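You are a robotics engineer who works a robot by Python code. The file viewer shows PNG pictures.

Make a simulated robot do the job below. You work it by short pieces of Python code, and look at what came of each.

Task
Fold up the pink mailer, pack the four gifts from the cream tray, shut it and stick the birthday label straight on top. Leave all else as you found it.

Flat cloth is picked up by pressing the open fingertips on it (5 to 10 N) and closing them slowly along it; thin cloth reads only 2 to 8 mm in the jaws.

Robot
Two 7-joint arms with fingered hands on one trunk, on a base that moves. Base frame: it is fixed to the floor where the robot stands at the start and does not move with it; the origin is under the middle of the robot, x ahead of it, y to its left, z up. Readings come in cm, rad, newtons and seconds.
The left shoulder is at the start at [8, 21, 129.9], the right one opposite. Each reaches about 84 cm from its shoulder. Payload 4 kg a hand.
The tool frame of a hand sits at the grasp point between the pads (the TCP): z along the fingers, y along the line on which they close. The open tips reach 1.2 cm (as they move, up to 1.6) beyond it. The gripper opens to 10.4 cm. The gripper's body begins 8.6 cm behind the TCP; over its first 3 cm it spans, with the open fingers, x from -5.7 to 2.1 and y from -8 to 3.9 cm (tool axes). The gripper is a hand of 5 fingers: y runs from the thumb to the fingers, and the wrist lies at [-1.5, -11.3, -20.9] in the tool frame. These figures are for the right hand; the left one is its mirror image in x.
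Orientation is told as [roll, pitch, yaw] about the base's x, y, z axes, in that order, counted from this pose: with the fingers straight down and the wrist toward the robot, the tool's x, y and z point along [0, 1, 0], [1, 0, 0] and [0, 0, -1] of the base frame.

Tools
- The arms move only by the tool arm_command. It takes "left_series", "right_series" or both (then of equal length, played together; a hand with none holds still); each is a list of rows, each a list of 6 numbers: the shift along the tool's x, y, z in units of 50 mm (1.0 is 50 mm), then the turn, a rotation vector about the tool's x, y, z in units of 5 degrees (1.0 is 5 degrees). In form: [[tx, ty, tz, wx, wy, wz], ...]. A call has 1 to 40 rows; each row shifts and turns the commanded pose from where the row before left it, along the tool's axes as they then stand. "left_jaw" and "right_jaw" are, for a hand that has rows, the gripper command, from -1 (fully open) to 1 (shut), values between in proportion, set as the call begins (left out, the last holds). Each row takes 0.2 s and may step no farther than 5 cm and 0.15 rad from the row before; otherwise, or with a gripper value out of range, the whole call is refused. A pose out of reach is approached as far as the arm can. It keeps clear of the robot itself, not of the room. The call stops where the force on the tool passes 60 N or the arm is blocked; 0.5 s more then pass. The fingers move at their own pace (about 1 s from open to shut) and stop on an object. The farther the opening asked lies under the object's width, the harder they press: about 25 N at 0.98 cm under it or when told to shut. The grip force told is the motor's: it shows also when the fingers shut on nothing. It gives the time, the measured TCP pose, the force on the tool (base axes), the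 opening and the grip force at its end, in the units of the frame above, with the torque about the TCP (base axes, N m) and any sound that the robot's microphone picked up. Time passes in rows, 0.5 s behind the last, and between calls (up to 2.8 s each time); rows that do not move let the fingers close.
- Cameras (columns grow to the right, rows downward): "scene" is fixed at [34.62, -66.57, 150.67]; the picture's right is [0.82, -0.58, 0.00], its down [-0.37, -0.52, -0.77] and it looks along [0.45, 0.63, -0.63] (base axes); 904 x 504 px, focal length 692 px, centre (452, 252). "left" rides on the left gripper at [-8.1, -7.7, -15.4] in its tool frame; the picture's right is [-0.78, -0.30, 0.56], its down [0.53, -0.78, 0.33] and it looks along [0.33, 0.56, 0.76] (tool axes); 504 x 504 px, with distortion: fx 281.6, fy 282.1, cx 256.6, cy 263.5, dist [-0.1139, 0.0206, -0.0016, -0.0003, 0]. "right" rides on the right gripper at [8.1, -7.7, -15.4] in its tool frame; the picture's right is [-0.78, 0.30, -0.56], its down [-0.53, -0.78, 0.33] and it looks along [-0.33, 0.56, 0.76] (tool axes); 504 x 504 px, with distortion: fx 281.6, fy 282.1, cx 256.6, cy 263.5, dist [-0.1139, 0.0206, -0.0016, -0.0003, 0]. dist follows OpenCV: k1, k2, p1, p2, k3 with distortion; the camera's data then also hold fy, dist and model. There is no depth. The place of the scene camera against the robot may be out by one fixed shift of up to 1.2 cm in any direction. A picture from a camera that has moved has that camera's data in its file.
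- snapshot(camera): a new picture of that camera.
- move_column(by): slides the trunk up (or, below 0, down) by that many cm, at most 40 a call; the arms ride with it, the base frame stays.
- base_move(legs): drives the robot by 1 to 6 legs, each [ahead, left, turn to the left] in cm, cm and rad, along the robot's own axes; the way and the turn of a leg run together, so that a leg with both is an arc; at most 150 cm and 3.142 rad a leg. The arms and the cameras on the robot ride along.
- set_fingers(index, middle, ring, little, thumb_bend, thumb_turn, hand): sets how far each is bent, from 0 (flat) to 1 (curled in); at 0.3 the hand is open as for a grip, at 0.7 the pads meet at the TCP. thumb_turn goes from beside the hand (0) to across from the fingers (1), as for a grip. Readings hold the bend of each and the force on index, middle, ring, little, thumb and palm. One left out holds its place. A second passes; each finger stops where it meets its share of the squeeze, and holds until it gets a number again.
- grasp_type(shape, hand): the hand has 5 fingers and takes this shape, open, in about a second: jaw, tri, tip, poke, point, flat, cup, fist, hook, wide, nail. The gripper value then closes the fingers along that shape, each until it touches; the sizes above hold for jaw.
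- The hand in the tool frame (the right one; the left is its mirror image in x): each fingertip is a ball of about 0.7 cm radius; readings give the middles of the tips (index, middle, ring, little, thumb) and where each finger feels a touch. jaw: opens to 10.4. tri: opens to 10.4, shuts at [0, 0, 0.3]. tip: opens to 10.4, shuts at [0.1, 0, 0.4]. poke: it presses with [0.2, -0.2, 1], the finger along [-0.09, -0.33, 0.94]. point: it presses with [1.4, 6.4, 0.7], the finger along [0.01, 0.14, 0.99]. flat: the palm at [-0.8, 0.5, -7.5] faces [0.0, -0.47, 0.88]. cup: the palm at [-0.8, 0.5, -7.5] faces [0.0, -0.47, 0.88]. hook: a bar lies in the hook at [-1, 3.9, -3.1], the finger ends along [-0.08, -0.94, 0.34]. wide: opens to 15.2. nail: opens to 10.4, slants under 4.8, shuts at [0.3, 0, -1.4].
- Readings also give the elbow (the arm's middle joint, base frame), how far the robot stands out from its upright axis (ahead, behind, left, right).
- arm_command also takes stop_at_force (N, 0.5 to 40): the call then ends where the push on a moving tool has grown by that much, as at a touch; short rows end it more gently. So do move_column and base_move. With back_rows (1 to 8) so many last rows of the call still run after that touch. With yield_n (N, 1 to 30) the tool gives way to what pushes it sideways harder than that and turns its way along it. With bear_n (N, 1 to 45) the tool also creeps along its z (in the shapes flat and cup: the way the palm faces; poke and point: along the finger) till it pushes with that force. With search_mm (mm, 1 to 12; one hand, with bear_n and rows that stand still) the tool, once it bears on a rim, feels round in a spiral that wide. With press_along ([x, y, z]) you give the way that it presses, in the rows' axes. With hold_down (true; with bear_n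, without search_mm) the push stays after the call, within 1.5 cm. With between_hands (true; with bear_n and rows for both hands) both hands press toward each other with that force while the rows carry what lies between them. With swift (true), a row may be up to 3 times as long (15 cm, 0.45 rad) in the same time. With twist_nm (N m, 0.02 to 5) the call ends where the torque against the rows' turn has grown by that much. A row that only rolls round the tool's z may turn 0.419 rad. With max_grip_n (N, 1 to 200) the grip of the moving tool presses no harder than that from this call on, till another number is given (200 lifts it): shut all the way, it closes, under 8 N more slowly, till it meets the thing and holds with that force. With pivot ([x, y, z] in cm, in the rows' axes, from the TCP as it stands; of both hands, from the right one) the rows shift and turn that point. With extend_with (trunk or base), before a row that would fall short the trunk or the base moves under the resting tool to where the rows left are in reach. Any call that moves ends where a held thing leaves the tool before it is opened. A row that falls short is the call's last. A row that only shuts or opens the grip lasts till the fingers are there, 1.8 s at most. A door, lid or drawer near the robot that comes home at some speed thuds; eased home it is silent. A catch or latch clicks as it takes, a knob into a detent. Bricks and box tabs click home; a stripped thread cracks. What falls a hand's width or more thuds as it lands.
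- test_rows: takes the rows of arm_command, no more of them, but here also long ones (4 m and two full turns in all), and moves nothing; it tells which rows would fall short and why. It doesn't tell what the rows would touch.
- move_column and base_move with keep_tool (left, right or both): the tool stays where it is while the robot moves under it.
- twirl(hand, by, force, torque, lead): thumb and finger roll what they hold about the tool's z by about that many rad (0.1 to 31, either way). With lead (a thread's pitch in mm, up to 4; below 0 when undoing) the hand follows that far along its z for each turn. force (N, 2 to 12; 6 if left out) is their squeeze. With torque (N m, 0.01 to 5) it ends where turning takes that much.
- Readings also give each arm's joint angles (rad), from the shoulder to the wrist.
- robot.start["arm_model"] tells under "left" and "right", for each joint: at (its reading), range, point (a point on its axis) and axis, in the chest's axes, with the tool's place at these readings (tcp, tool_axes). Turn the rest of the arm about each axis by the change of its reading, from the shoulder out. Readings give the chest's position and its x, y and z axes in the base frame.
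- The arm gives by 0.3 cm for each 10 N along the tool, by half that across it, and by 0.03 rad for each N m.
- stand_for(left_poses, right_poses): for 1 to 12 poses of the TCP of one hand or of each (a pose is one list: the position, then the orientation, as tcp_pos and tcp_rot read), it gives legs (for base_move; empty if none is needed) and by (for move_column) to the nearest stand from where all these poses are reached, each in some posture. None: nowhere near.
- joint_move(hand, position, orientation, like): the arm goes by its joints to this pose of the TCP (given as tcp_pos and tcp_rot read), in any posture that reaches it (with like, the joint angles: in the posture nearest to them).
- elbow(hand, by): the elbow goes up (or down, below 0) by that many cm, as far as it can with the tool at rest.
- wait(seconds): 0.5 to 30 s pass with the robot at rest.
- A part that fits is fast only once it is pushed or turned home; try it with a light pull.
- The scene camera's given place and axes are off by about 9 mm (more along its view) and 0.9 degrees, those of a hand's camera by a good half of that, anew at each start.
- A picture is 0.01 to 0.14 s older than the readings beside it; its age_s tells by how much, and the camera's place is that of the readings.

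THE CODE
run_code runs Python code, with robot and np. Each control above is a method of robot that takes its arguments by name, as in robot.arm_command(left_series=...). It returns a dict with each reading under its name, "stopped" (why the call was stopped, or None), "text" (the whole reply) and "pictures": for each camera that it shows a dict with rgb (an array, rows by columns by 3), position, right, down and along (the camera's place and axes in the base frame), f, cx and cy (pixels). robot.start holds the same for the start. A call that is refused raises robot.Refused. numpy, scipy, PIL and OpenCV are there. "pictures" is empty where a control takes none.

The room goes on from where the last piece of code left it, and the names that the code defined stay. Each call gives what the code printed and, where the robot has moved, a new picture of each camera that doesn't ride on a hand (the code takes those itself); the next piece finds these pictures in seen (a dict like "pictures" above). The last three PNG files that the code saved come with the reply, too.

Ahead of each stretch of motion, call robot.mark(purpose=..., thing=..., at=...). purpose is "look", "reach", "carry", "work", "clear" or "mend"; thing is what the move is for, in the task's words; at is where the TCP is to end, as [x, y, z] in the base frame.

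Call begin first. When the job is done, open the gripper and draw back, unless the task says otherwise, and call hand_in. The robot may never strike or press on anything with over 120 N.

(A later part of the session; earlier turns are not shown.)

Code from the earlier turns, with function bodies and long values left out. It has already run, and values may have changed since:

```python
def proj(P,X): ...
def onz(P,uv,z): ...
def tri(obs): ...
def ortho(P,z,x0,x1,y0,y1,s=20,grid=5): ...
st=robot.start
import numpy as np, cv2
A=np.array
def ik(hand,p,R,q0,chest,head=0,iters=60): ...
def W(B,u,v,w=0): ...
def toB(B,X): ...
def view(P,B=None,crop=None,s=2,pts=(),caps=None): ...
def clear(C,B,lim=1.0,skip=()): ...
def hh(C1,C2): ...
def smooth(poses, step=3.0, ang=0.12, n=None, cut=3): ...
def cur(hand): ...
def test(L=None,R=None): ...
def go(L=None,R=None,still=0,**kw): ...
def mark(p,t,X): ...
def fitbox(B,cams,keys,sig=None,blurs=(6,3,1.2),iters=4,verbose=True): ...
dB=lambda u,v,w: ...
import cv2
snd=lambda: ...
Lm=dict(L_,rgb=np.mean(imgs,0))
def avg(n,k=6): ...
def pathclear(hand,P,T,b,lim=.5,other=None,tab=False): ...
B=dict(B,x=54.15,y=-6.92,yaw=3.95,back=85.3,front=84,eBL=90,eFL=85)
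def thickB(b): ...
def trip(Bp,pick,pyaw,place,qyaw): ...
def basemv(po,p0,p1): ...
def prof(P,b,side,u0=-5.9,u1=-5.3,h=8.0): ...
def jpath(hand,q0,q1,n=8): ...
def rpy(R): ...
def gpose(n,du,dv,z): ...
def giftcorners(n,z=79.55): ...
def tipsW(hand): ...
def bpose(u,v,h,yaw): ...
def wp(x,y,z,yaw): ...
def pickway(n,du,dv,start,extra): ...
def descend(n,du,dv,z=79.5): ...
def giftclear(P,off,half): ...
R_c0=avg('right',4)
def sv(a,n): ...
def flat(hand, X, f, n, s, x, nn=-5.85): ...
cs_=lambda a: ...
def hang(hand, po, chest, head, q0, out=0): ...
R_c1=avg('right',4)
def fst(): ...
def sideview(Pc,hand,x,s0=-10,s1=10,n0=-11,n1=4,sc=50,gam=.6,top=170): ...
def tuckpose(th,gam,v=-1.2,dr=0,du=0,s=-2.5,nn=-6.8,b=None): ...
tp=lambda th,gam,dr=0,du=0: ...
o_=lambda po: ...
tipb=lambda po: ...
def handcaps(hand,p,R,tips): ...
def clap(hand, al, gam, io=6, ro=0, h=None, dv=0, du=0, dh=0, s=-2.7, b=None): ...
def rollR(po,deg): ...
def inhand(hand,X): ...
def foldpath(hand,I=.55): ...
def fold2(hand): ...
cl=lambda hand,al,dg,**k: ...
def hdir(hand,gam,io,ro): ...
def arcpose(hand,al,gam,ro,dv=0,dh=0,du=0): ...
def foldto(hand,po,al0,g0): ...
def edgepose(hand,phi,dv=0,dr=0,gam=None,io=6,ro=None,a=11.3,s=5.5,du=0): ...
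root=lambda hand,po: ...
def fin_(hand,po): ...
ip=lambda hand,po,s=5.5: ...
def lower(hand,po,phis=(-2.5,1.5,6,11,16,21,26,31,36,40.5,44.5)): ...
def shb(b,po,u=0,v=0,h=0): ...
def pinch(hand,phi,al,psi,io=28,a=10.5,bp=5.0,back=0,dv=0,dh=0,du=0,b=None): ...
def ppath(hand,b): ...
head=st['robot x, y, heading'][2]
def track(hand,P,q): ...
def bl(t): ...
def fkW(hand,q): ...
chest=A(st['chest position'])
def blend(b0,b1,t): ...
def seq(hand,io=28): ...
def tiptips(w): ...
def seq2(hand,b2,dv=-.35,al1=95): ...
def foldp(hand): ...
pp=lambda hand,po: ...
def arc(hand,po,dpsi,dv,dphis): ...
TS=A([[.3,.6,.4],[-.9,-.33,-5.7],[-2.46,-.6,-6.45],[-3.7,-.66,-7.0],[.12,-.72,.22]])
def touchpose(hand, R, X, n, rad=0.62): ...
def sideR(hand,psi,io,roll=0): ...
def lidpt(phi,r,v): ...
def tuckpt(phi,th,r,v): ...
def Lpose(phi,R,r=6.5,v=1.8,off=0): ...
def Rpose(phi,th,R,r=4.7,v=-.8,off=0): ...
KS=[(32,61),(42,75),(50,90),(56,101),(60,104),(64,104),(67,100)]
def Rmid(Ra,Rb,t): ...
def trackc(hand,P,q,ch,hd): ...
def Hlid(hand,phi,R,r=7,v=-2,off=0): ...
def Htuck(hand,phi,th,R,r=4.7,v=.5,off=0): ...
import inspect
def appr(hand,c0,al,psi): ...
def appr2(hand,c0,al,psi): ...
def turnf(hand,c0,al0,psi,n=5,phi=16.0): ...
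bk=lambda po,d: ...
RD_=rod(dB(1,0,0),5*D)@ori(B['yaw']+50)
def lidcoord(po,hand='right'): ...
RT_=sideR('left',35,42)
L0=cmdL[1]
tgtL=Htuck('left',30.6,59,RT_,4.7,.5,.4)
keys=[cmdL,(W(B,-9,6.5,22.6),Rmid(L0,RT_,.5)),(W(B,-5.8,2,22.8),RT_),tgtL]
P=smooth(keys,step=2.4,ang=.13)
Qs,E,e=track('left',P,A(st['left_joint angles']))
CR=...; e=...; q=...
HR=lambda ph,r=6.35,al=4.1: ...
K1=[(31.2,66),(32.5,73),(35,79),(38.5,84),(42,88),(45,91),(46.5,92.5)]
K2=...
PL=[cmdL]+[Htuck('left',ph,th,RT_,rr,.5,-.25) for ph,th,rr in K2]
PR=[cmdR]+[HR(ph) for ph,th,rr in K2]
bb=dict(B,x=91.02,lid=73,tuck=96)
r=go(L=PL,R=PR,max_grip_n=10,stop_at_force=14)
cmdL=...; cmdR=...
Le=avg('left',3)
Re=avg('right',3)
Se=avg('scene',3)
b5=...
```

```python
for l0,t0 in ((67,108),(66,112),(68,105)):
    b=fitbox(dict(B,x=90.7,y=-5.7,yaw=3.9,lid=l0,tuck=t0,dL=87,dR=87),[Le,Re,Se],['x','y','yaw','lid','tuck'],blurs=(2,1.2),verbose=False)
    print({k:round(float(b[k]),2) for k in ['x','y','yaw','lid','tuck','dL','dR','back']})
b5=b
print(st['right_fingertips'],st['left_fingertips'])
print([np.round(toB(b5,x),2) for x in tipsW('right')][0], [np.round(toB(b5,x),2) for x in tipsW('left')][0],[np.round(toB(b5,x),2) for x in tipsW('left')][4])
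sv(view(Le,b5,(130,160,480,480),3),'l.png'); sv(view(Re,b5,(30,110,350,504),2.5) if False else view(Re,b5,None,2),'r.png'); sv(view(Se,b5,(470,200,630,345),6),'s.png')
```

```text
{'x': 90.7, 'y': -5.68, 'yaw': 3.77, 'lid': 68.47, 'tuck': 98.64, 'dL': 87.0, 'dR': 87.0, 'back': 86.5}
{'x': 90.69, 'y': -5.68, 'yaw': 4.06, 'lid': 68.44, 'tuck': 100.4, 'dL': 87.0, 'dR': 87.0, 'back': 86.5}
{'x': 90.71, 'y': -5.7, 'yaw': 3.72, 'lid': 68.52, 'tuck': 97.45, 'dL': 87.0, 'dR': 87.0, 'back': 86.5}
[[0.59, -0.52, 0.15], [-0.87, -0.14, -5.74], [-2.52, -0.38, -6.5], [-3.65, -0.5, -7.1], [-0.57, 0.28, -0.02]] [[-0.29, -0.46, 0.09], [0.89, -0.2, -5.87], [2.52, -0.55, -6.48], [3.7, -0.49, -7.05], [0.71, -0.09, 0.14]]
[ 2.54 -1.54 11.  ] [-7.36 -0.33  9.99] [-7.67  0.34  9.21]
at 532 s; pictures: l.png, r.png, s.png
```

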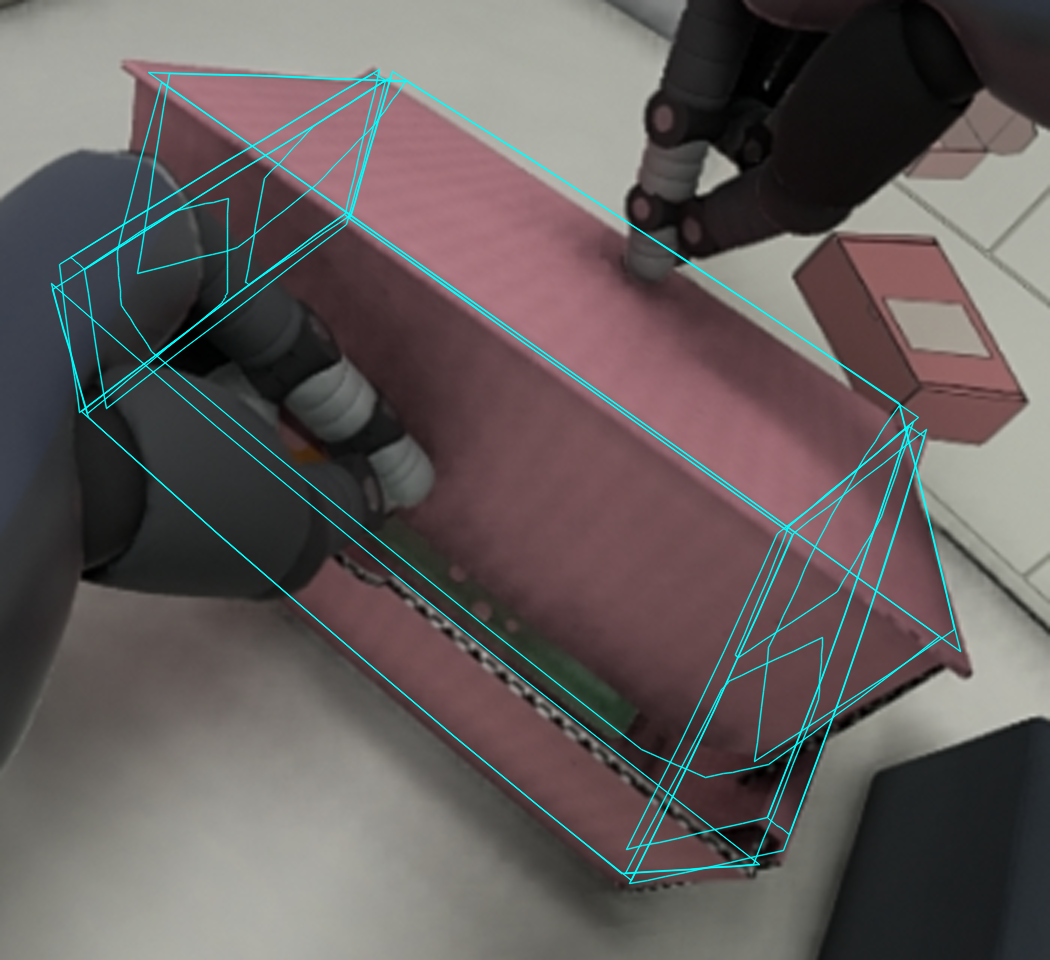

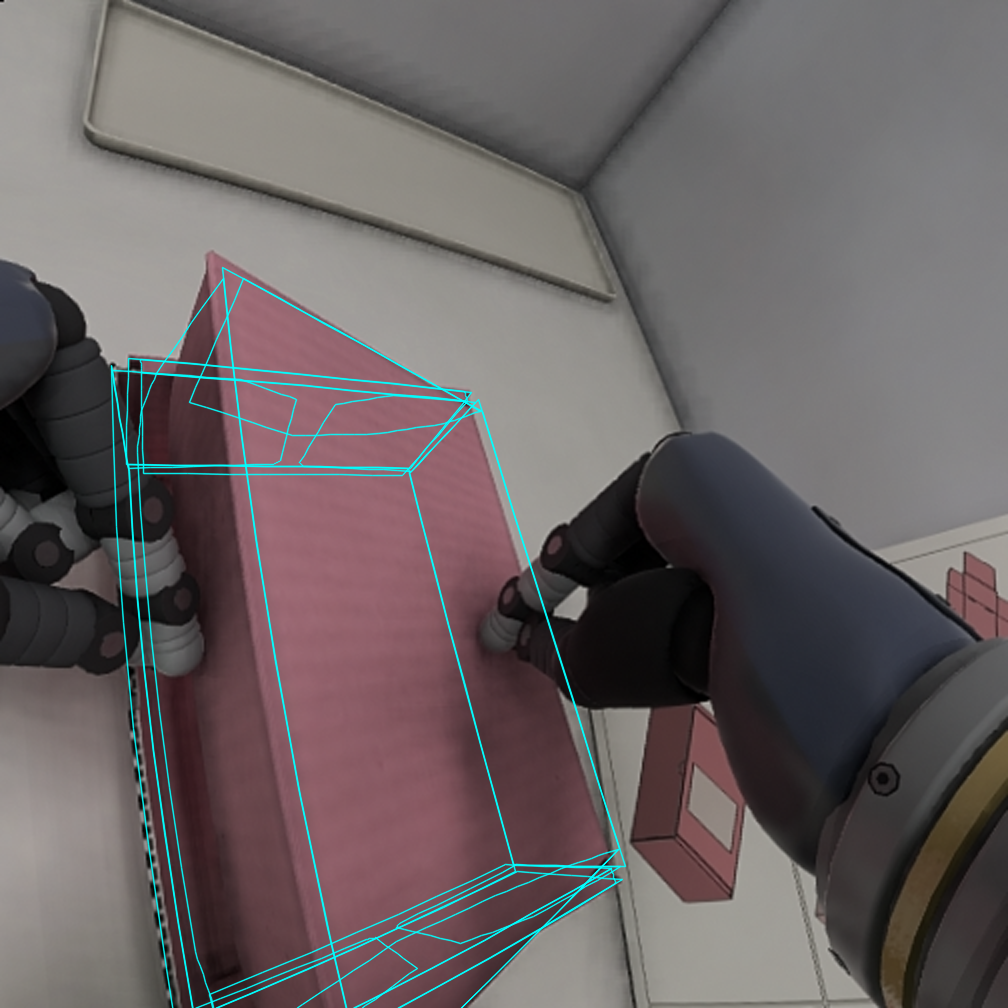

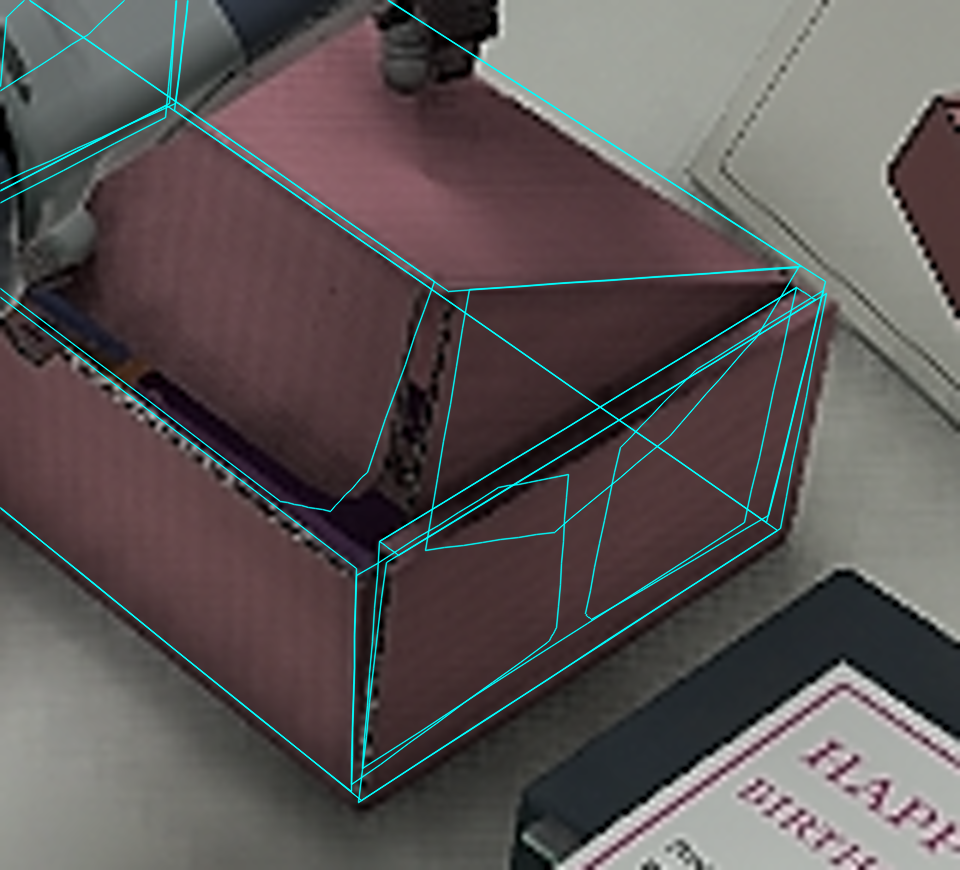

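```python
for l0,t0,k0 in ((65,110,90),(64,112,91),(66,106,89)):
    b=fitbox(dict(B,x=90.7,y=-5.7,yaw=3.9,lid=l0,tuck=t0,dL=87,dR=87,back=k0),[Le,Re,Se],['x','y','yaw','lid','tuck','back'],blurs=(2,1.2),verbose=False)
    print({k:round(float(b[k]),2) for k in ['x','y','yaw','lid','tuck','dL','dR','back']})
    if t0==110: b5=b
sv(view(Le,b5,(130,160,480,480),3),'l.png'); sv(view(Re,b5,None,2),'r.png'); sv(view(Se,b5,(470,200,630,345),6),'s.png')
```

```text
{'x': 90.88, 'y': -5.63, 'yaw': 3.61, 'lid': 59.96, 'tuck': 113.16, 'dL': 87.0, 'dR': 87.0, 'back': 93.15}
{'x': 90.88, 'y': -5.63, 'yaw': 3.61, 'lid': 59.89, 'tuck': 113.28, 'dL': 87.0, 'dR': 87.0, 'back': 93.22}
{'x': 90.87, 'y': -5.63, 'yaw': 3.66, 'lid': 59.97, 'tuck': 113.6, 'dL': 87.0, 'dR': 87.0, 'back': 93.13}
at 532 s; pictures: l.png, r.png, s.png
```

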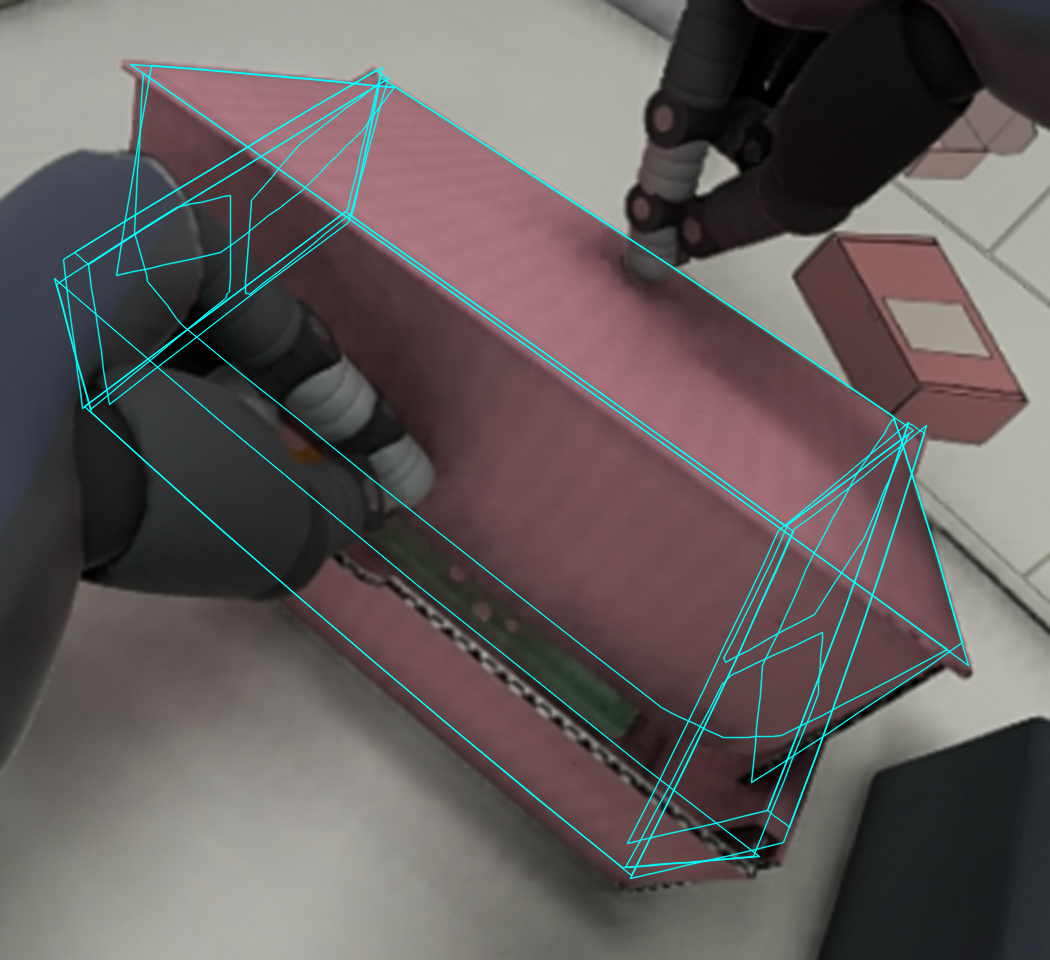

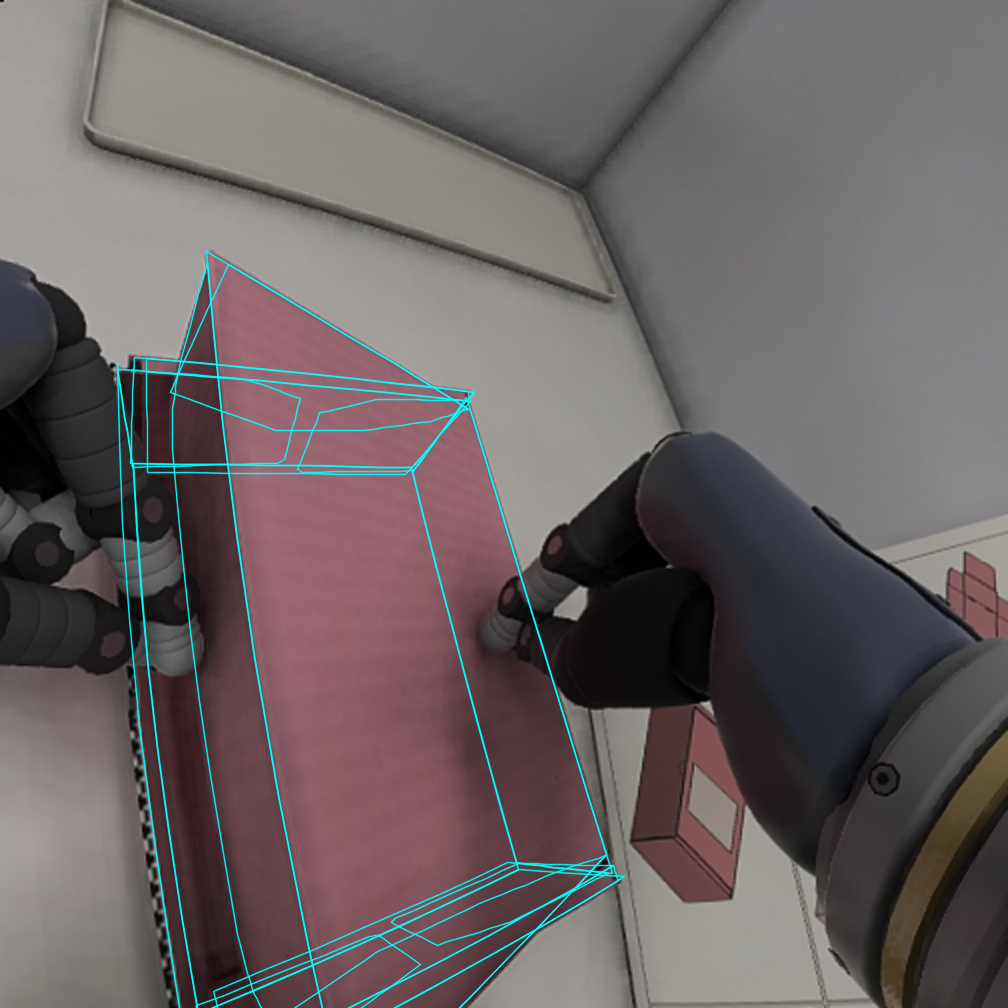

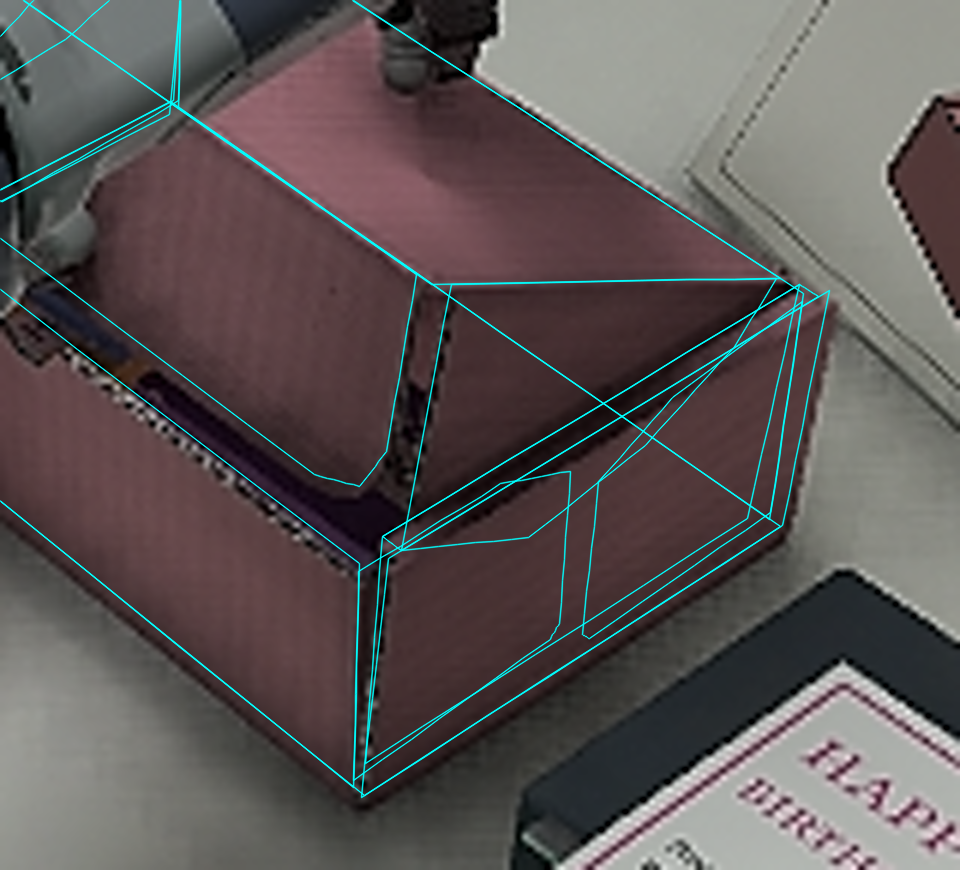

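```python
B.update(x=90.85,y=-5.65,yaw=3.7,lid=60,tuck=113,back=93,dL=88,dR=88)
dR_=[(.1,-.3),(.2,-.65),(.25,-1.0),(.25,-1.35),(.2,-1.7),(.15,-2.0),(.1,-2.3),(.05,-2.55),(0,-2.7)]
dL_=[(-.3,0,0),(-.6,0,.05),(-.9,0,.1),(-1.3,0,.2),(-1.8,.1,.4),(-2.3,.3,.7),(-2.7,.5,1.0),(-3.0,.7,1.3),(-3.1,.8,1.4)]
PR=[cmdR]+[(cmdR[0]+dB(u,0,h),cmdR[1]) for u,h in dR_]
PL=[cmdL]+[(cmdL[0]+dB(*d),cmdL[1]) for d in dL_]
mark('work','lid of the pink mailer',PR[-1][0])
r=go(L=PL,R=PR,max_grip_n=10,stop_at_force=14)
if r['stopped'] is None: cmdL=PL[-1]; cmdR=PR[-1]
print(snd())
Le=avg('left',3);Re=avg('right',3);Se=avg('scene',3)
b5=fitbox(dict(B,lid=88,back=90,tuck=85),[Le,Re,Se],['x','y','yaw','lid','back'],blurs=(5,3,1.5,1.0),verbose=False)
print({k:round(float(b5[k]),2) for k in ['x','y','yaw','lid','tuck','dL','dR','back']})
sv(view(Le,None,None,2),'l.png'); sv(view(Re,b5,None,2),'r.png'); sv(view(Se,None,(440,180,640,345),5),'s.png')
```

```text
t 534.0 stopped: None
  left p [80.39, -5.26, 89.36] rpy [-48.1   0.1  59. ] F [-0.9, -0.5, -0.3] w 0.0 ff [0.0, 0.0, 0.0, 0.0, 0.0, 0.0] elb [52.43, 22.22, 97.52] q [-0.08  0.44 -1.15  1.49 -0.61 -1.59  2.54]
  right p [94.13, -7.11, 86.87] rpy [ 2.8 -4.1 55.7] F [0.5, -2.2, 12.8] w 0.0 ff [0.0, 0.1, 0.0, 0.0, 17.8, 0.0] elb [58.96, -20.29, 103.42] q [-0.06  0.83 -0.03  0.79  0.65 -1.25 -1.02]
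  > right_touch: [-, -, -, -, [-0.04, 0.09, 0.31]]
  > left joints allow a turn about the tool's z of: [3.491, -3.665]
  > right joints allow a turn about the tool's z of: [1.047, -0.524]
  err left [-0.02  0.05 -0.14] 0.2
  err right [ 0.16 -0.32  0.79] 0.6
[]
None
{'x': 90.96, 'y': -5.72, 'yaw': 3.56, 'lid': 88.75, 'tuck': 85.0, 'dL': 88.0, 'dR': 88.0, 'back': 94.27}
at 534 s; pictures: scene, l.png, r.png, s.png
```

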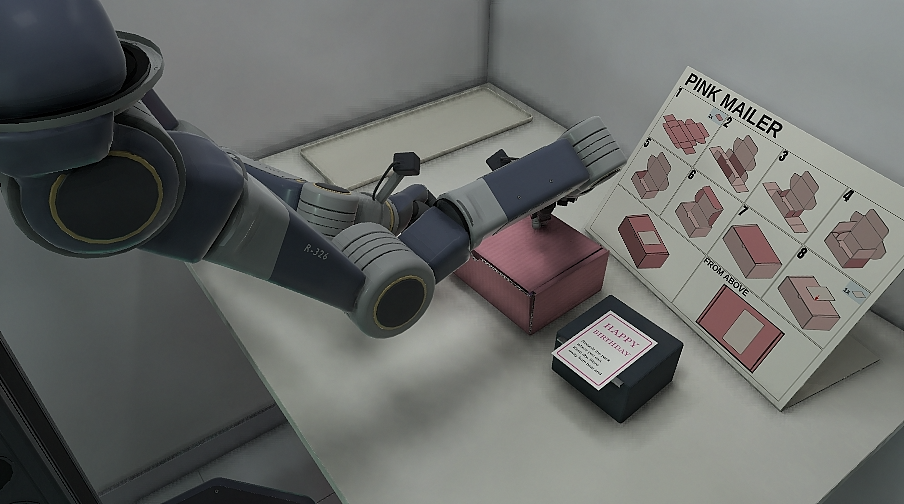

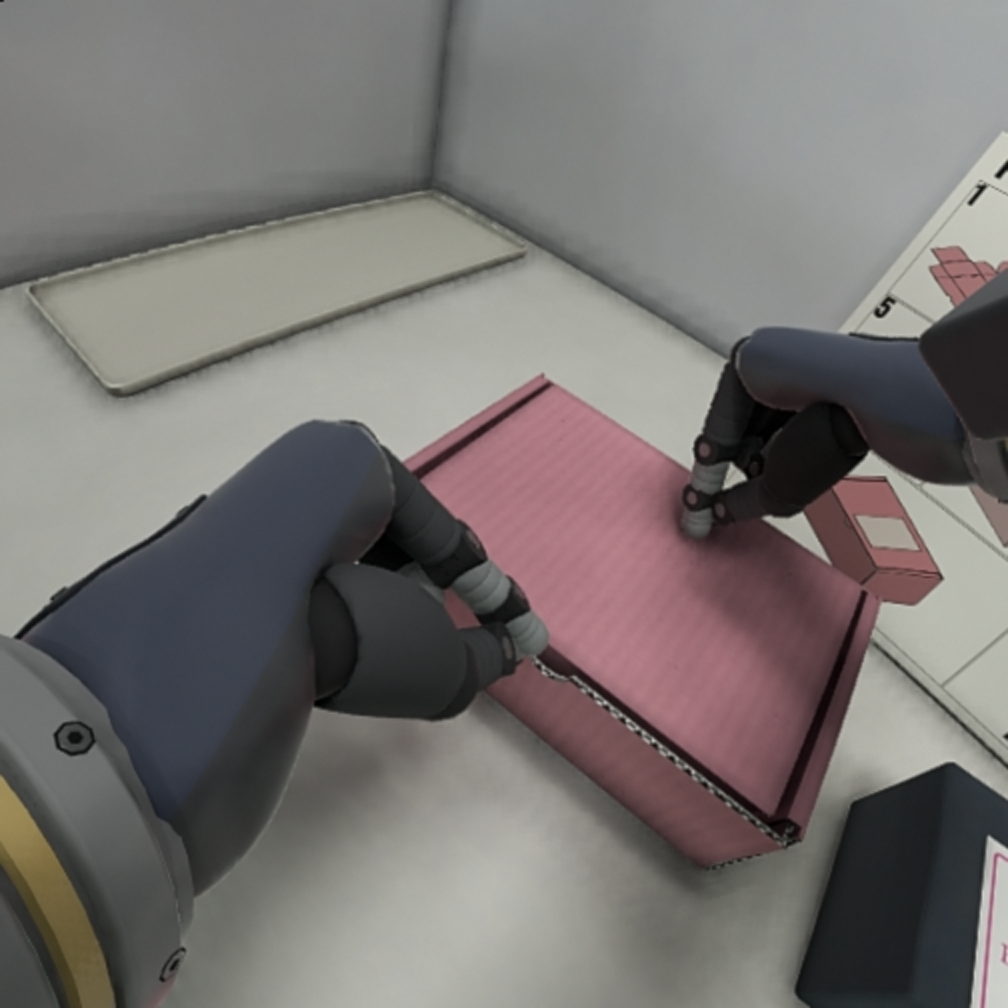

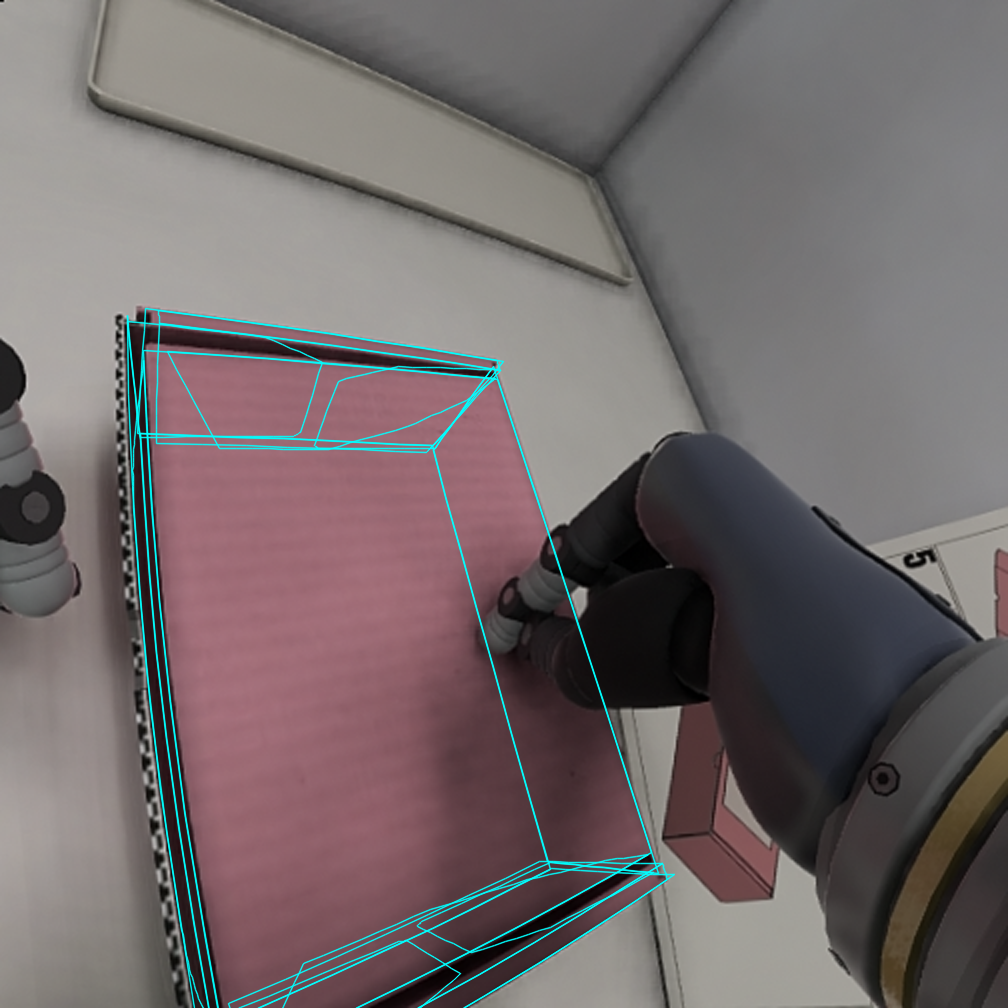

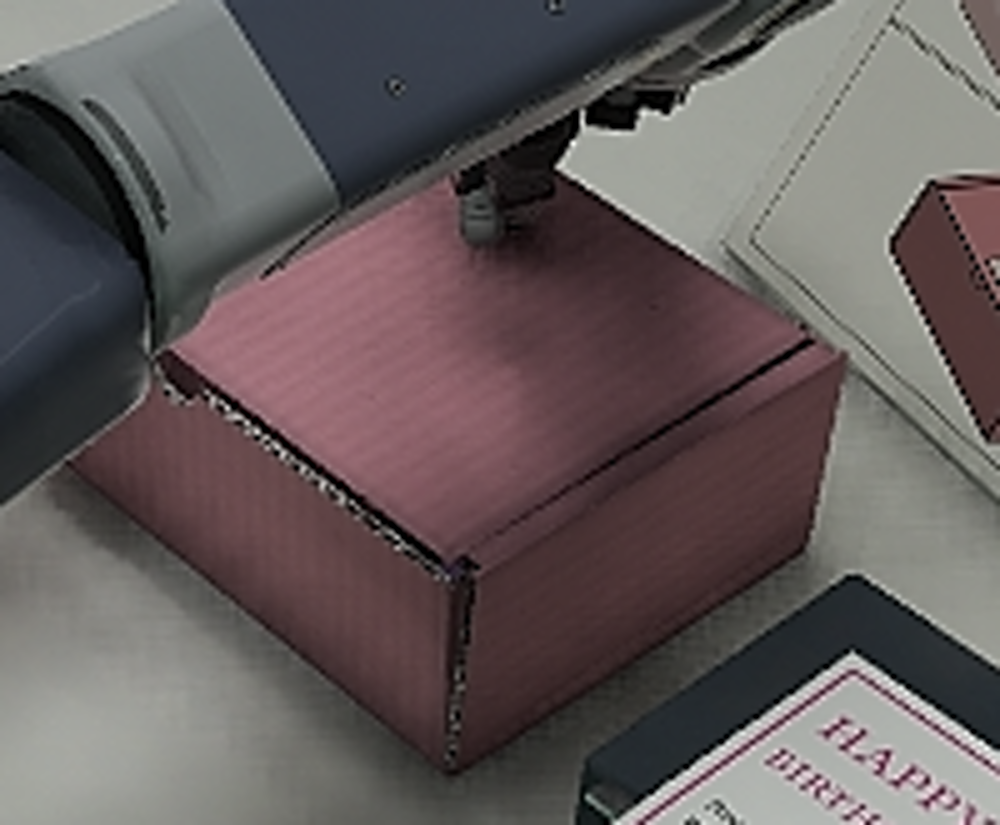

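```python
B.update(x=90.96,y=-5.72,yaw=3.6,lid=88.7,tuck=85,back=94.2)
hs=[.15,.35,.55,.7,.85,1.0,1.15,1.3,1.5,1.75,2.0,2.2]
PR=[cmdR]+[(cmdR[0]+dB(.1*min(1,h),0,h),cmdR[1]) for h in hs]
mark('clear','lid of the pink mailer',PR[-1][0])
r=go(R=PR,max_grip_n=10)
if r['stopped'] is None: cmdR=PR[-1]
print(snd())
Le=avg('left',3);Re=avg('right',3);Se=avg('scene',3)
b5=fitbox(dict(B,lid=87,back=91,tuck=85),[Le,Re,Se],['x','y','yaw','lid','back'],blurs=(5,3,1.5,1.0),verbose=False)
print({k:round(float(b5[k]),2) for k in ['x','y','yaw','lid','tuck','dL','dR','back']})
sv(view(Le,None,None,2),'l.png'); sv(view(Re,b5,None,2),'r.png'); sv(view(Se,None,(440,180,640,345),5),'s.png')
```

```text
t 537.2 stopped: None
  right p [93.96, -7.0, 88.24] rpy [ 3.3 -3.6 55.9] F [-0.3, -0.1, -0.7] w 0.0 ff [0.0, 0.0, 0.0, 0.0, 0.1, 0.0] elb [59.01, -19.69, 103.6] q [-0.06  0.84 -0.04  0.82  0.64 -1.29 -0.98]
  > right joints allow a turn about the tool's z of: [1.047, -0.524]
  err right [-0.11 -0.22 -0.04] 0.3
[]
None
{'x': 91.08, 'y': -5.73, 'yaw': 3.64, 'lid': 88.23, 'tuck': 85.0, 'dL': 88.0, 'dR': 88.0, 'back': 94.68}
at 537 s; pictures: scene, l.png, r.png, s.png
```

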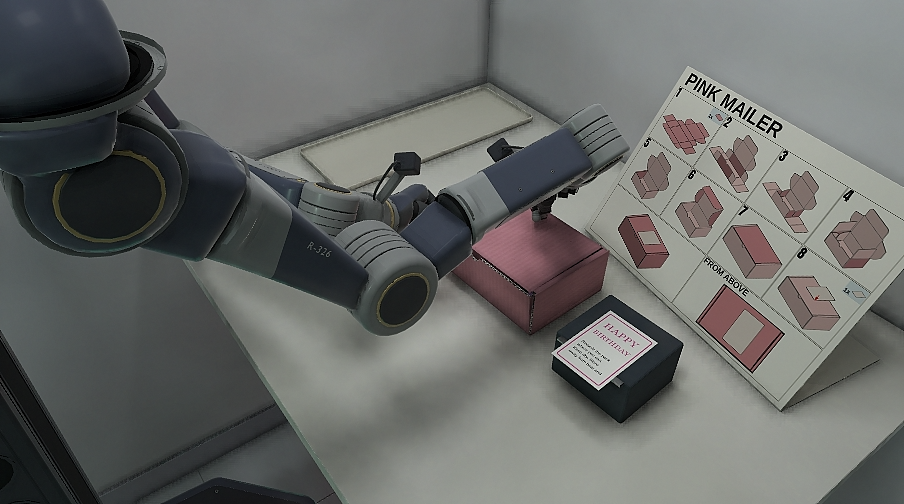

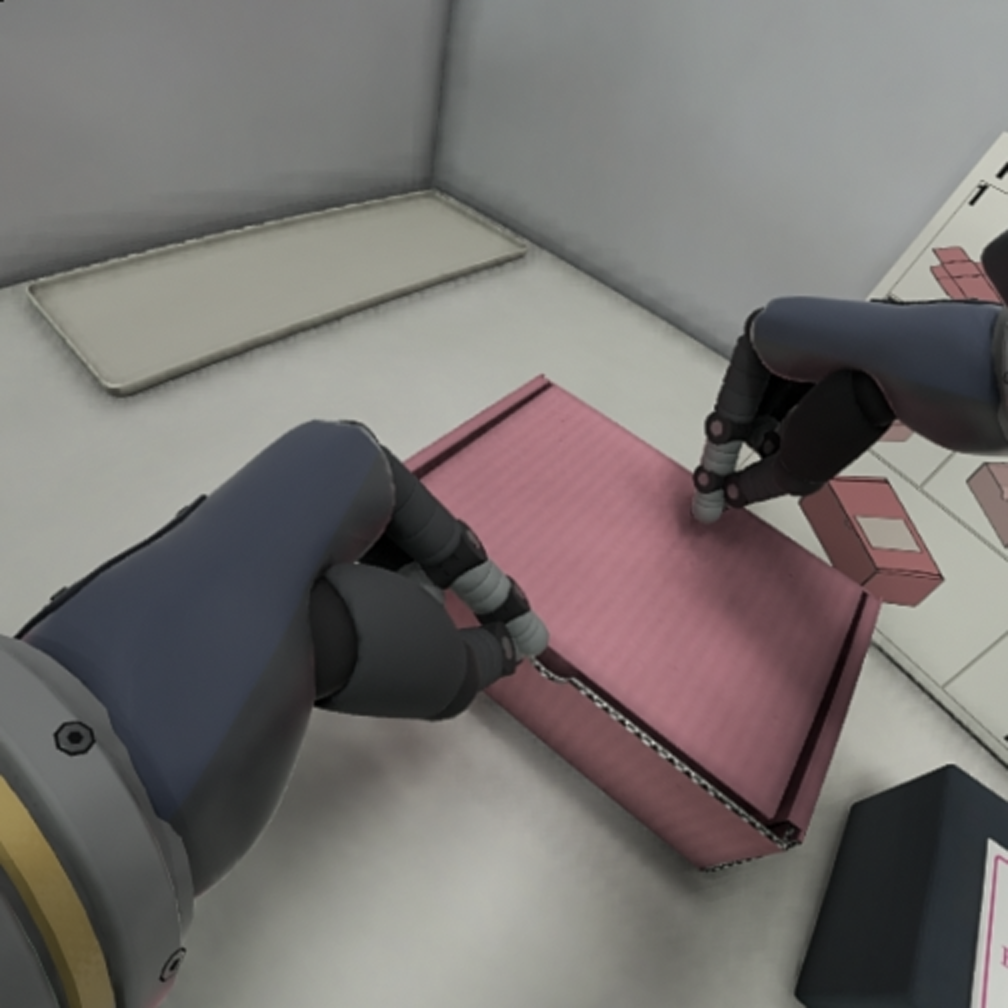

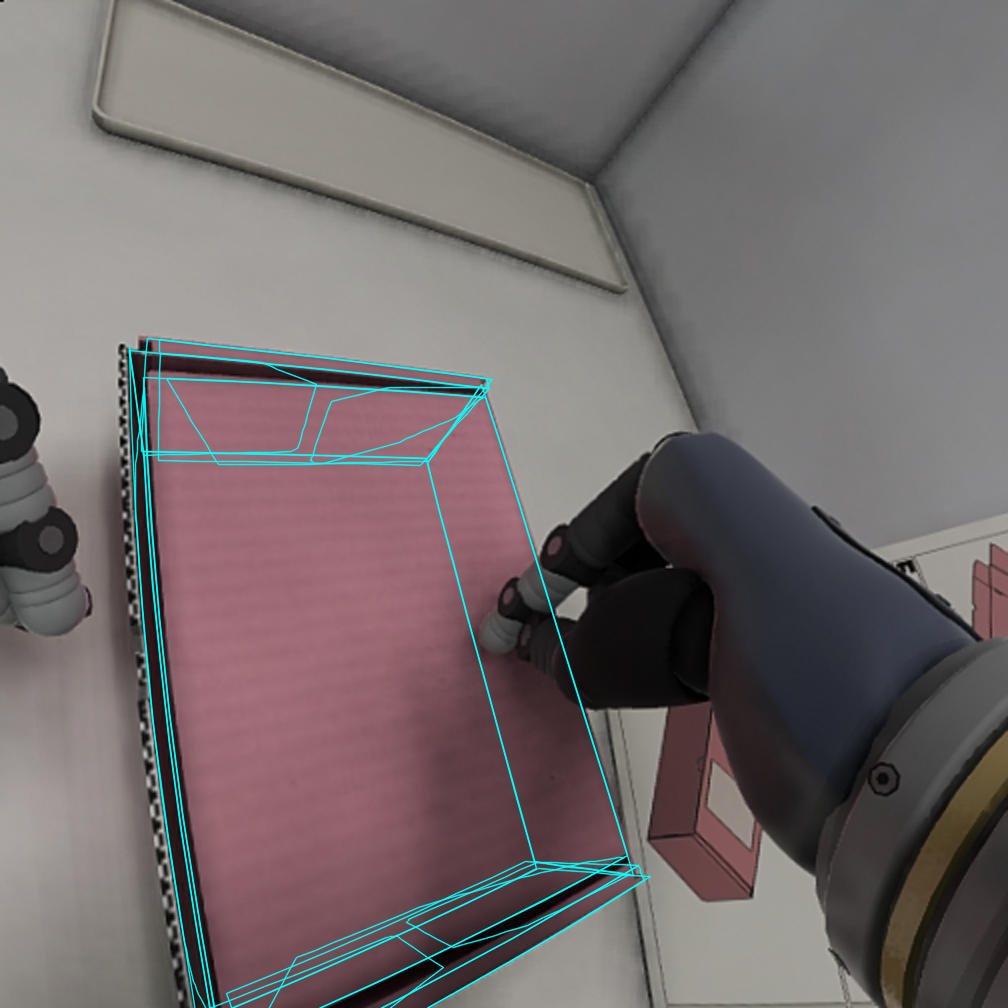

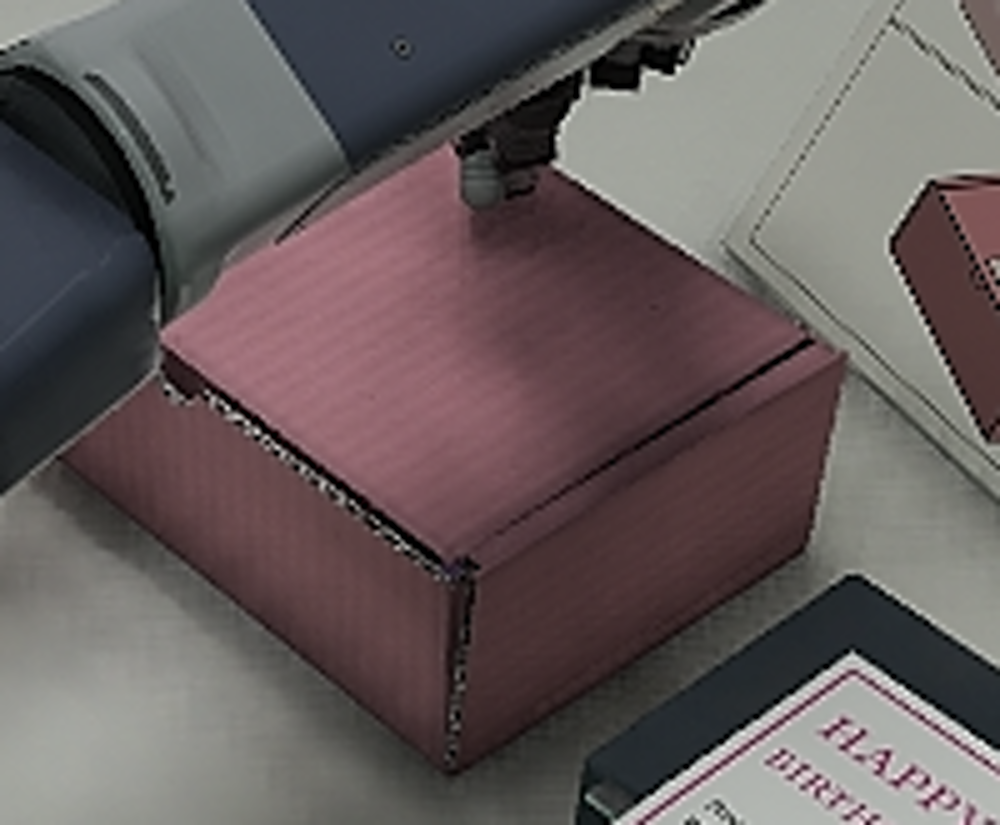

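```python
B.update(x=91.0,y=-5.72,yaw=3.6,lid=88.5,tuck=85,back=94.4)
Lb=[A([90.6,-25.5,85.2]),A([91.1,-33.2,85.2]),A([79.9,-34,85.1]),A([79.2,-26.5,85.1])]
cands={n:v for n,v in globals().items() if isinstance(v,dict) and 'rgb' in v and 'position' in v}
good=[]
for n,Pc in cands.items():
    try:
        uv=A([np.ravel(proj(Pc,x))[:2] for x in Lb]); H_,W_=Pc['rgb'].shape[:2]
        ins=((uv[:,0]>0)&(uv[:,0]<W_)&(uv[:,1]>0)&(uv[:,1]<H_)).sum()
        fr=all((x-A(Pc['position']))@A(Pc['along'])>3 for x in Lb)
        if ins>=3 and fr and W_==504: good.append(n); print(n,np.round(Pc['position'],1),ins,np.round(uv.mean(0)))
    except Exception as e: print(n,e)
sv(view(Se,None,(535,280,700,430),6),'s.png')
```

```text
Ra [ 58.  -21.6 111.4] 4 [214. 268.]
Lc [43.9 14.1 98.2] 4 [ 43. 200.]
Lm [54.2 22.8 94.1] 4 [373. 242.]
L [44.1 13.8 96.8] 4 [ 35. 195.]
R_pre [ 58.  -21.6 111.4] 4 [214. 268.]
R_2 [ 76.2 -22.3 111.4] 4 [156. 400.]
R_5 [ 76.4 -22.4 111.4] 4 [154. 402.]
R_c0 [ 76.4 -22.4 111.4] 4 [154. 402.]
R_c1 [ 56.3 -25.  111.5] 4 [190. 241.]
R_c7 [ 76.2 -16.8 115.6] 4 [414. 333.]
R_c9 [ 70.2 -17.8 105.2] 4 [383. 284.]
Rd [ 70.2 -17.8 105.2] 4 [383. 284.]
at 537 s; pictures: s.png
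```

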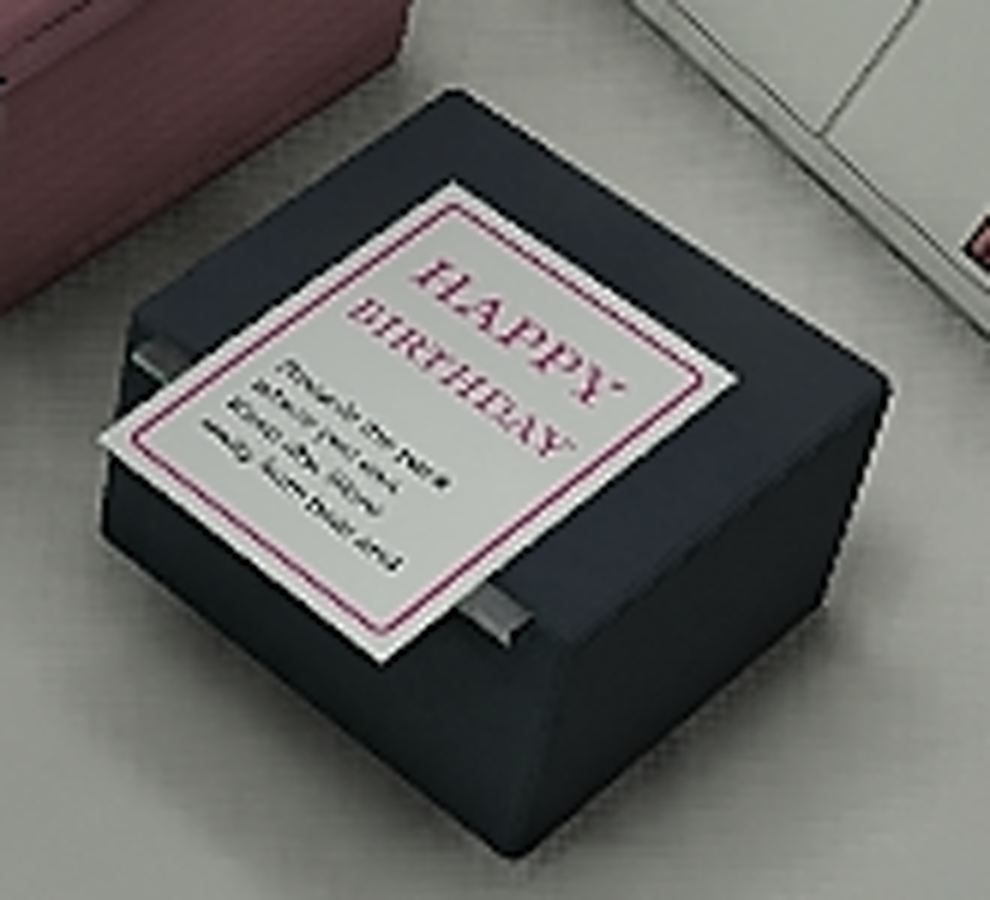

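```python
def zoomL(Pc,s=6,m=35):
    uv=A([np.ravel(proj(Pc,x))[:2] for x in Lb]); x0,y0=np.maximum(uv.min(0)-m,0).astype(int); x1,y1=np.minimum(uv.max(0)+m,504).astype(int)
    s=min(s,int(950/max(x1-x0,y1-y0)))
    im=cv2.resize(Pc['rgb'][y0:y1,x0:x1],None,fx=s,fy=s,interpolation=cv2.INTER_CUBIC)
    im=(255*(im/255.)**.7).astype(np.uint8)
    for u,v in uv: cv2.circle(im,(int((u-x0+.5)*s),int((v-y0+.5)*s)),4,(0,255,255),1)
    print(x0,y0,s)
    return im
sv(zoomL(R_c0),'a.png'); sv(zoomL(R_c1,9,30),'b.png'); sv(zoomL(Lm,10,30),'c.png')
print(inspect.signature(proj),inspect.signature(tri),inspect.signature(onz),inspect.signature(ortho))
```

```text
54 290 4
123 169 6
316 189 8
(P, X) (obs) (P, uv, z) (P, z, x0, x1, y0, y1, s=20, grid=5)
at 537 s; pictures: a.png, b.png, c.png
```

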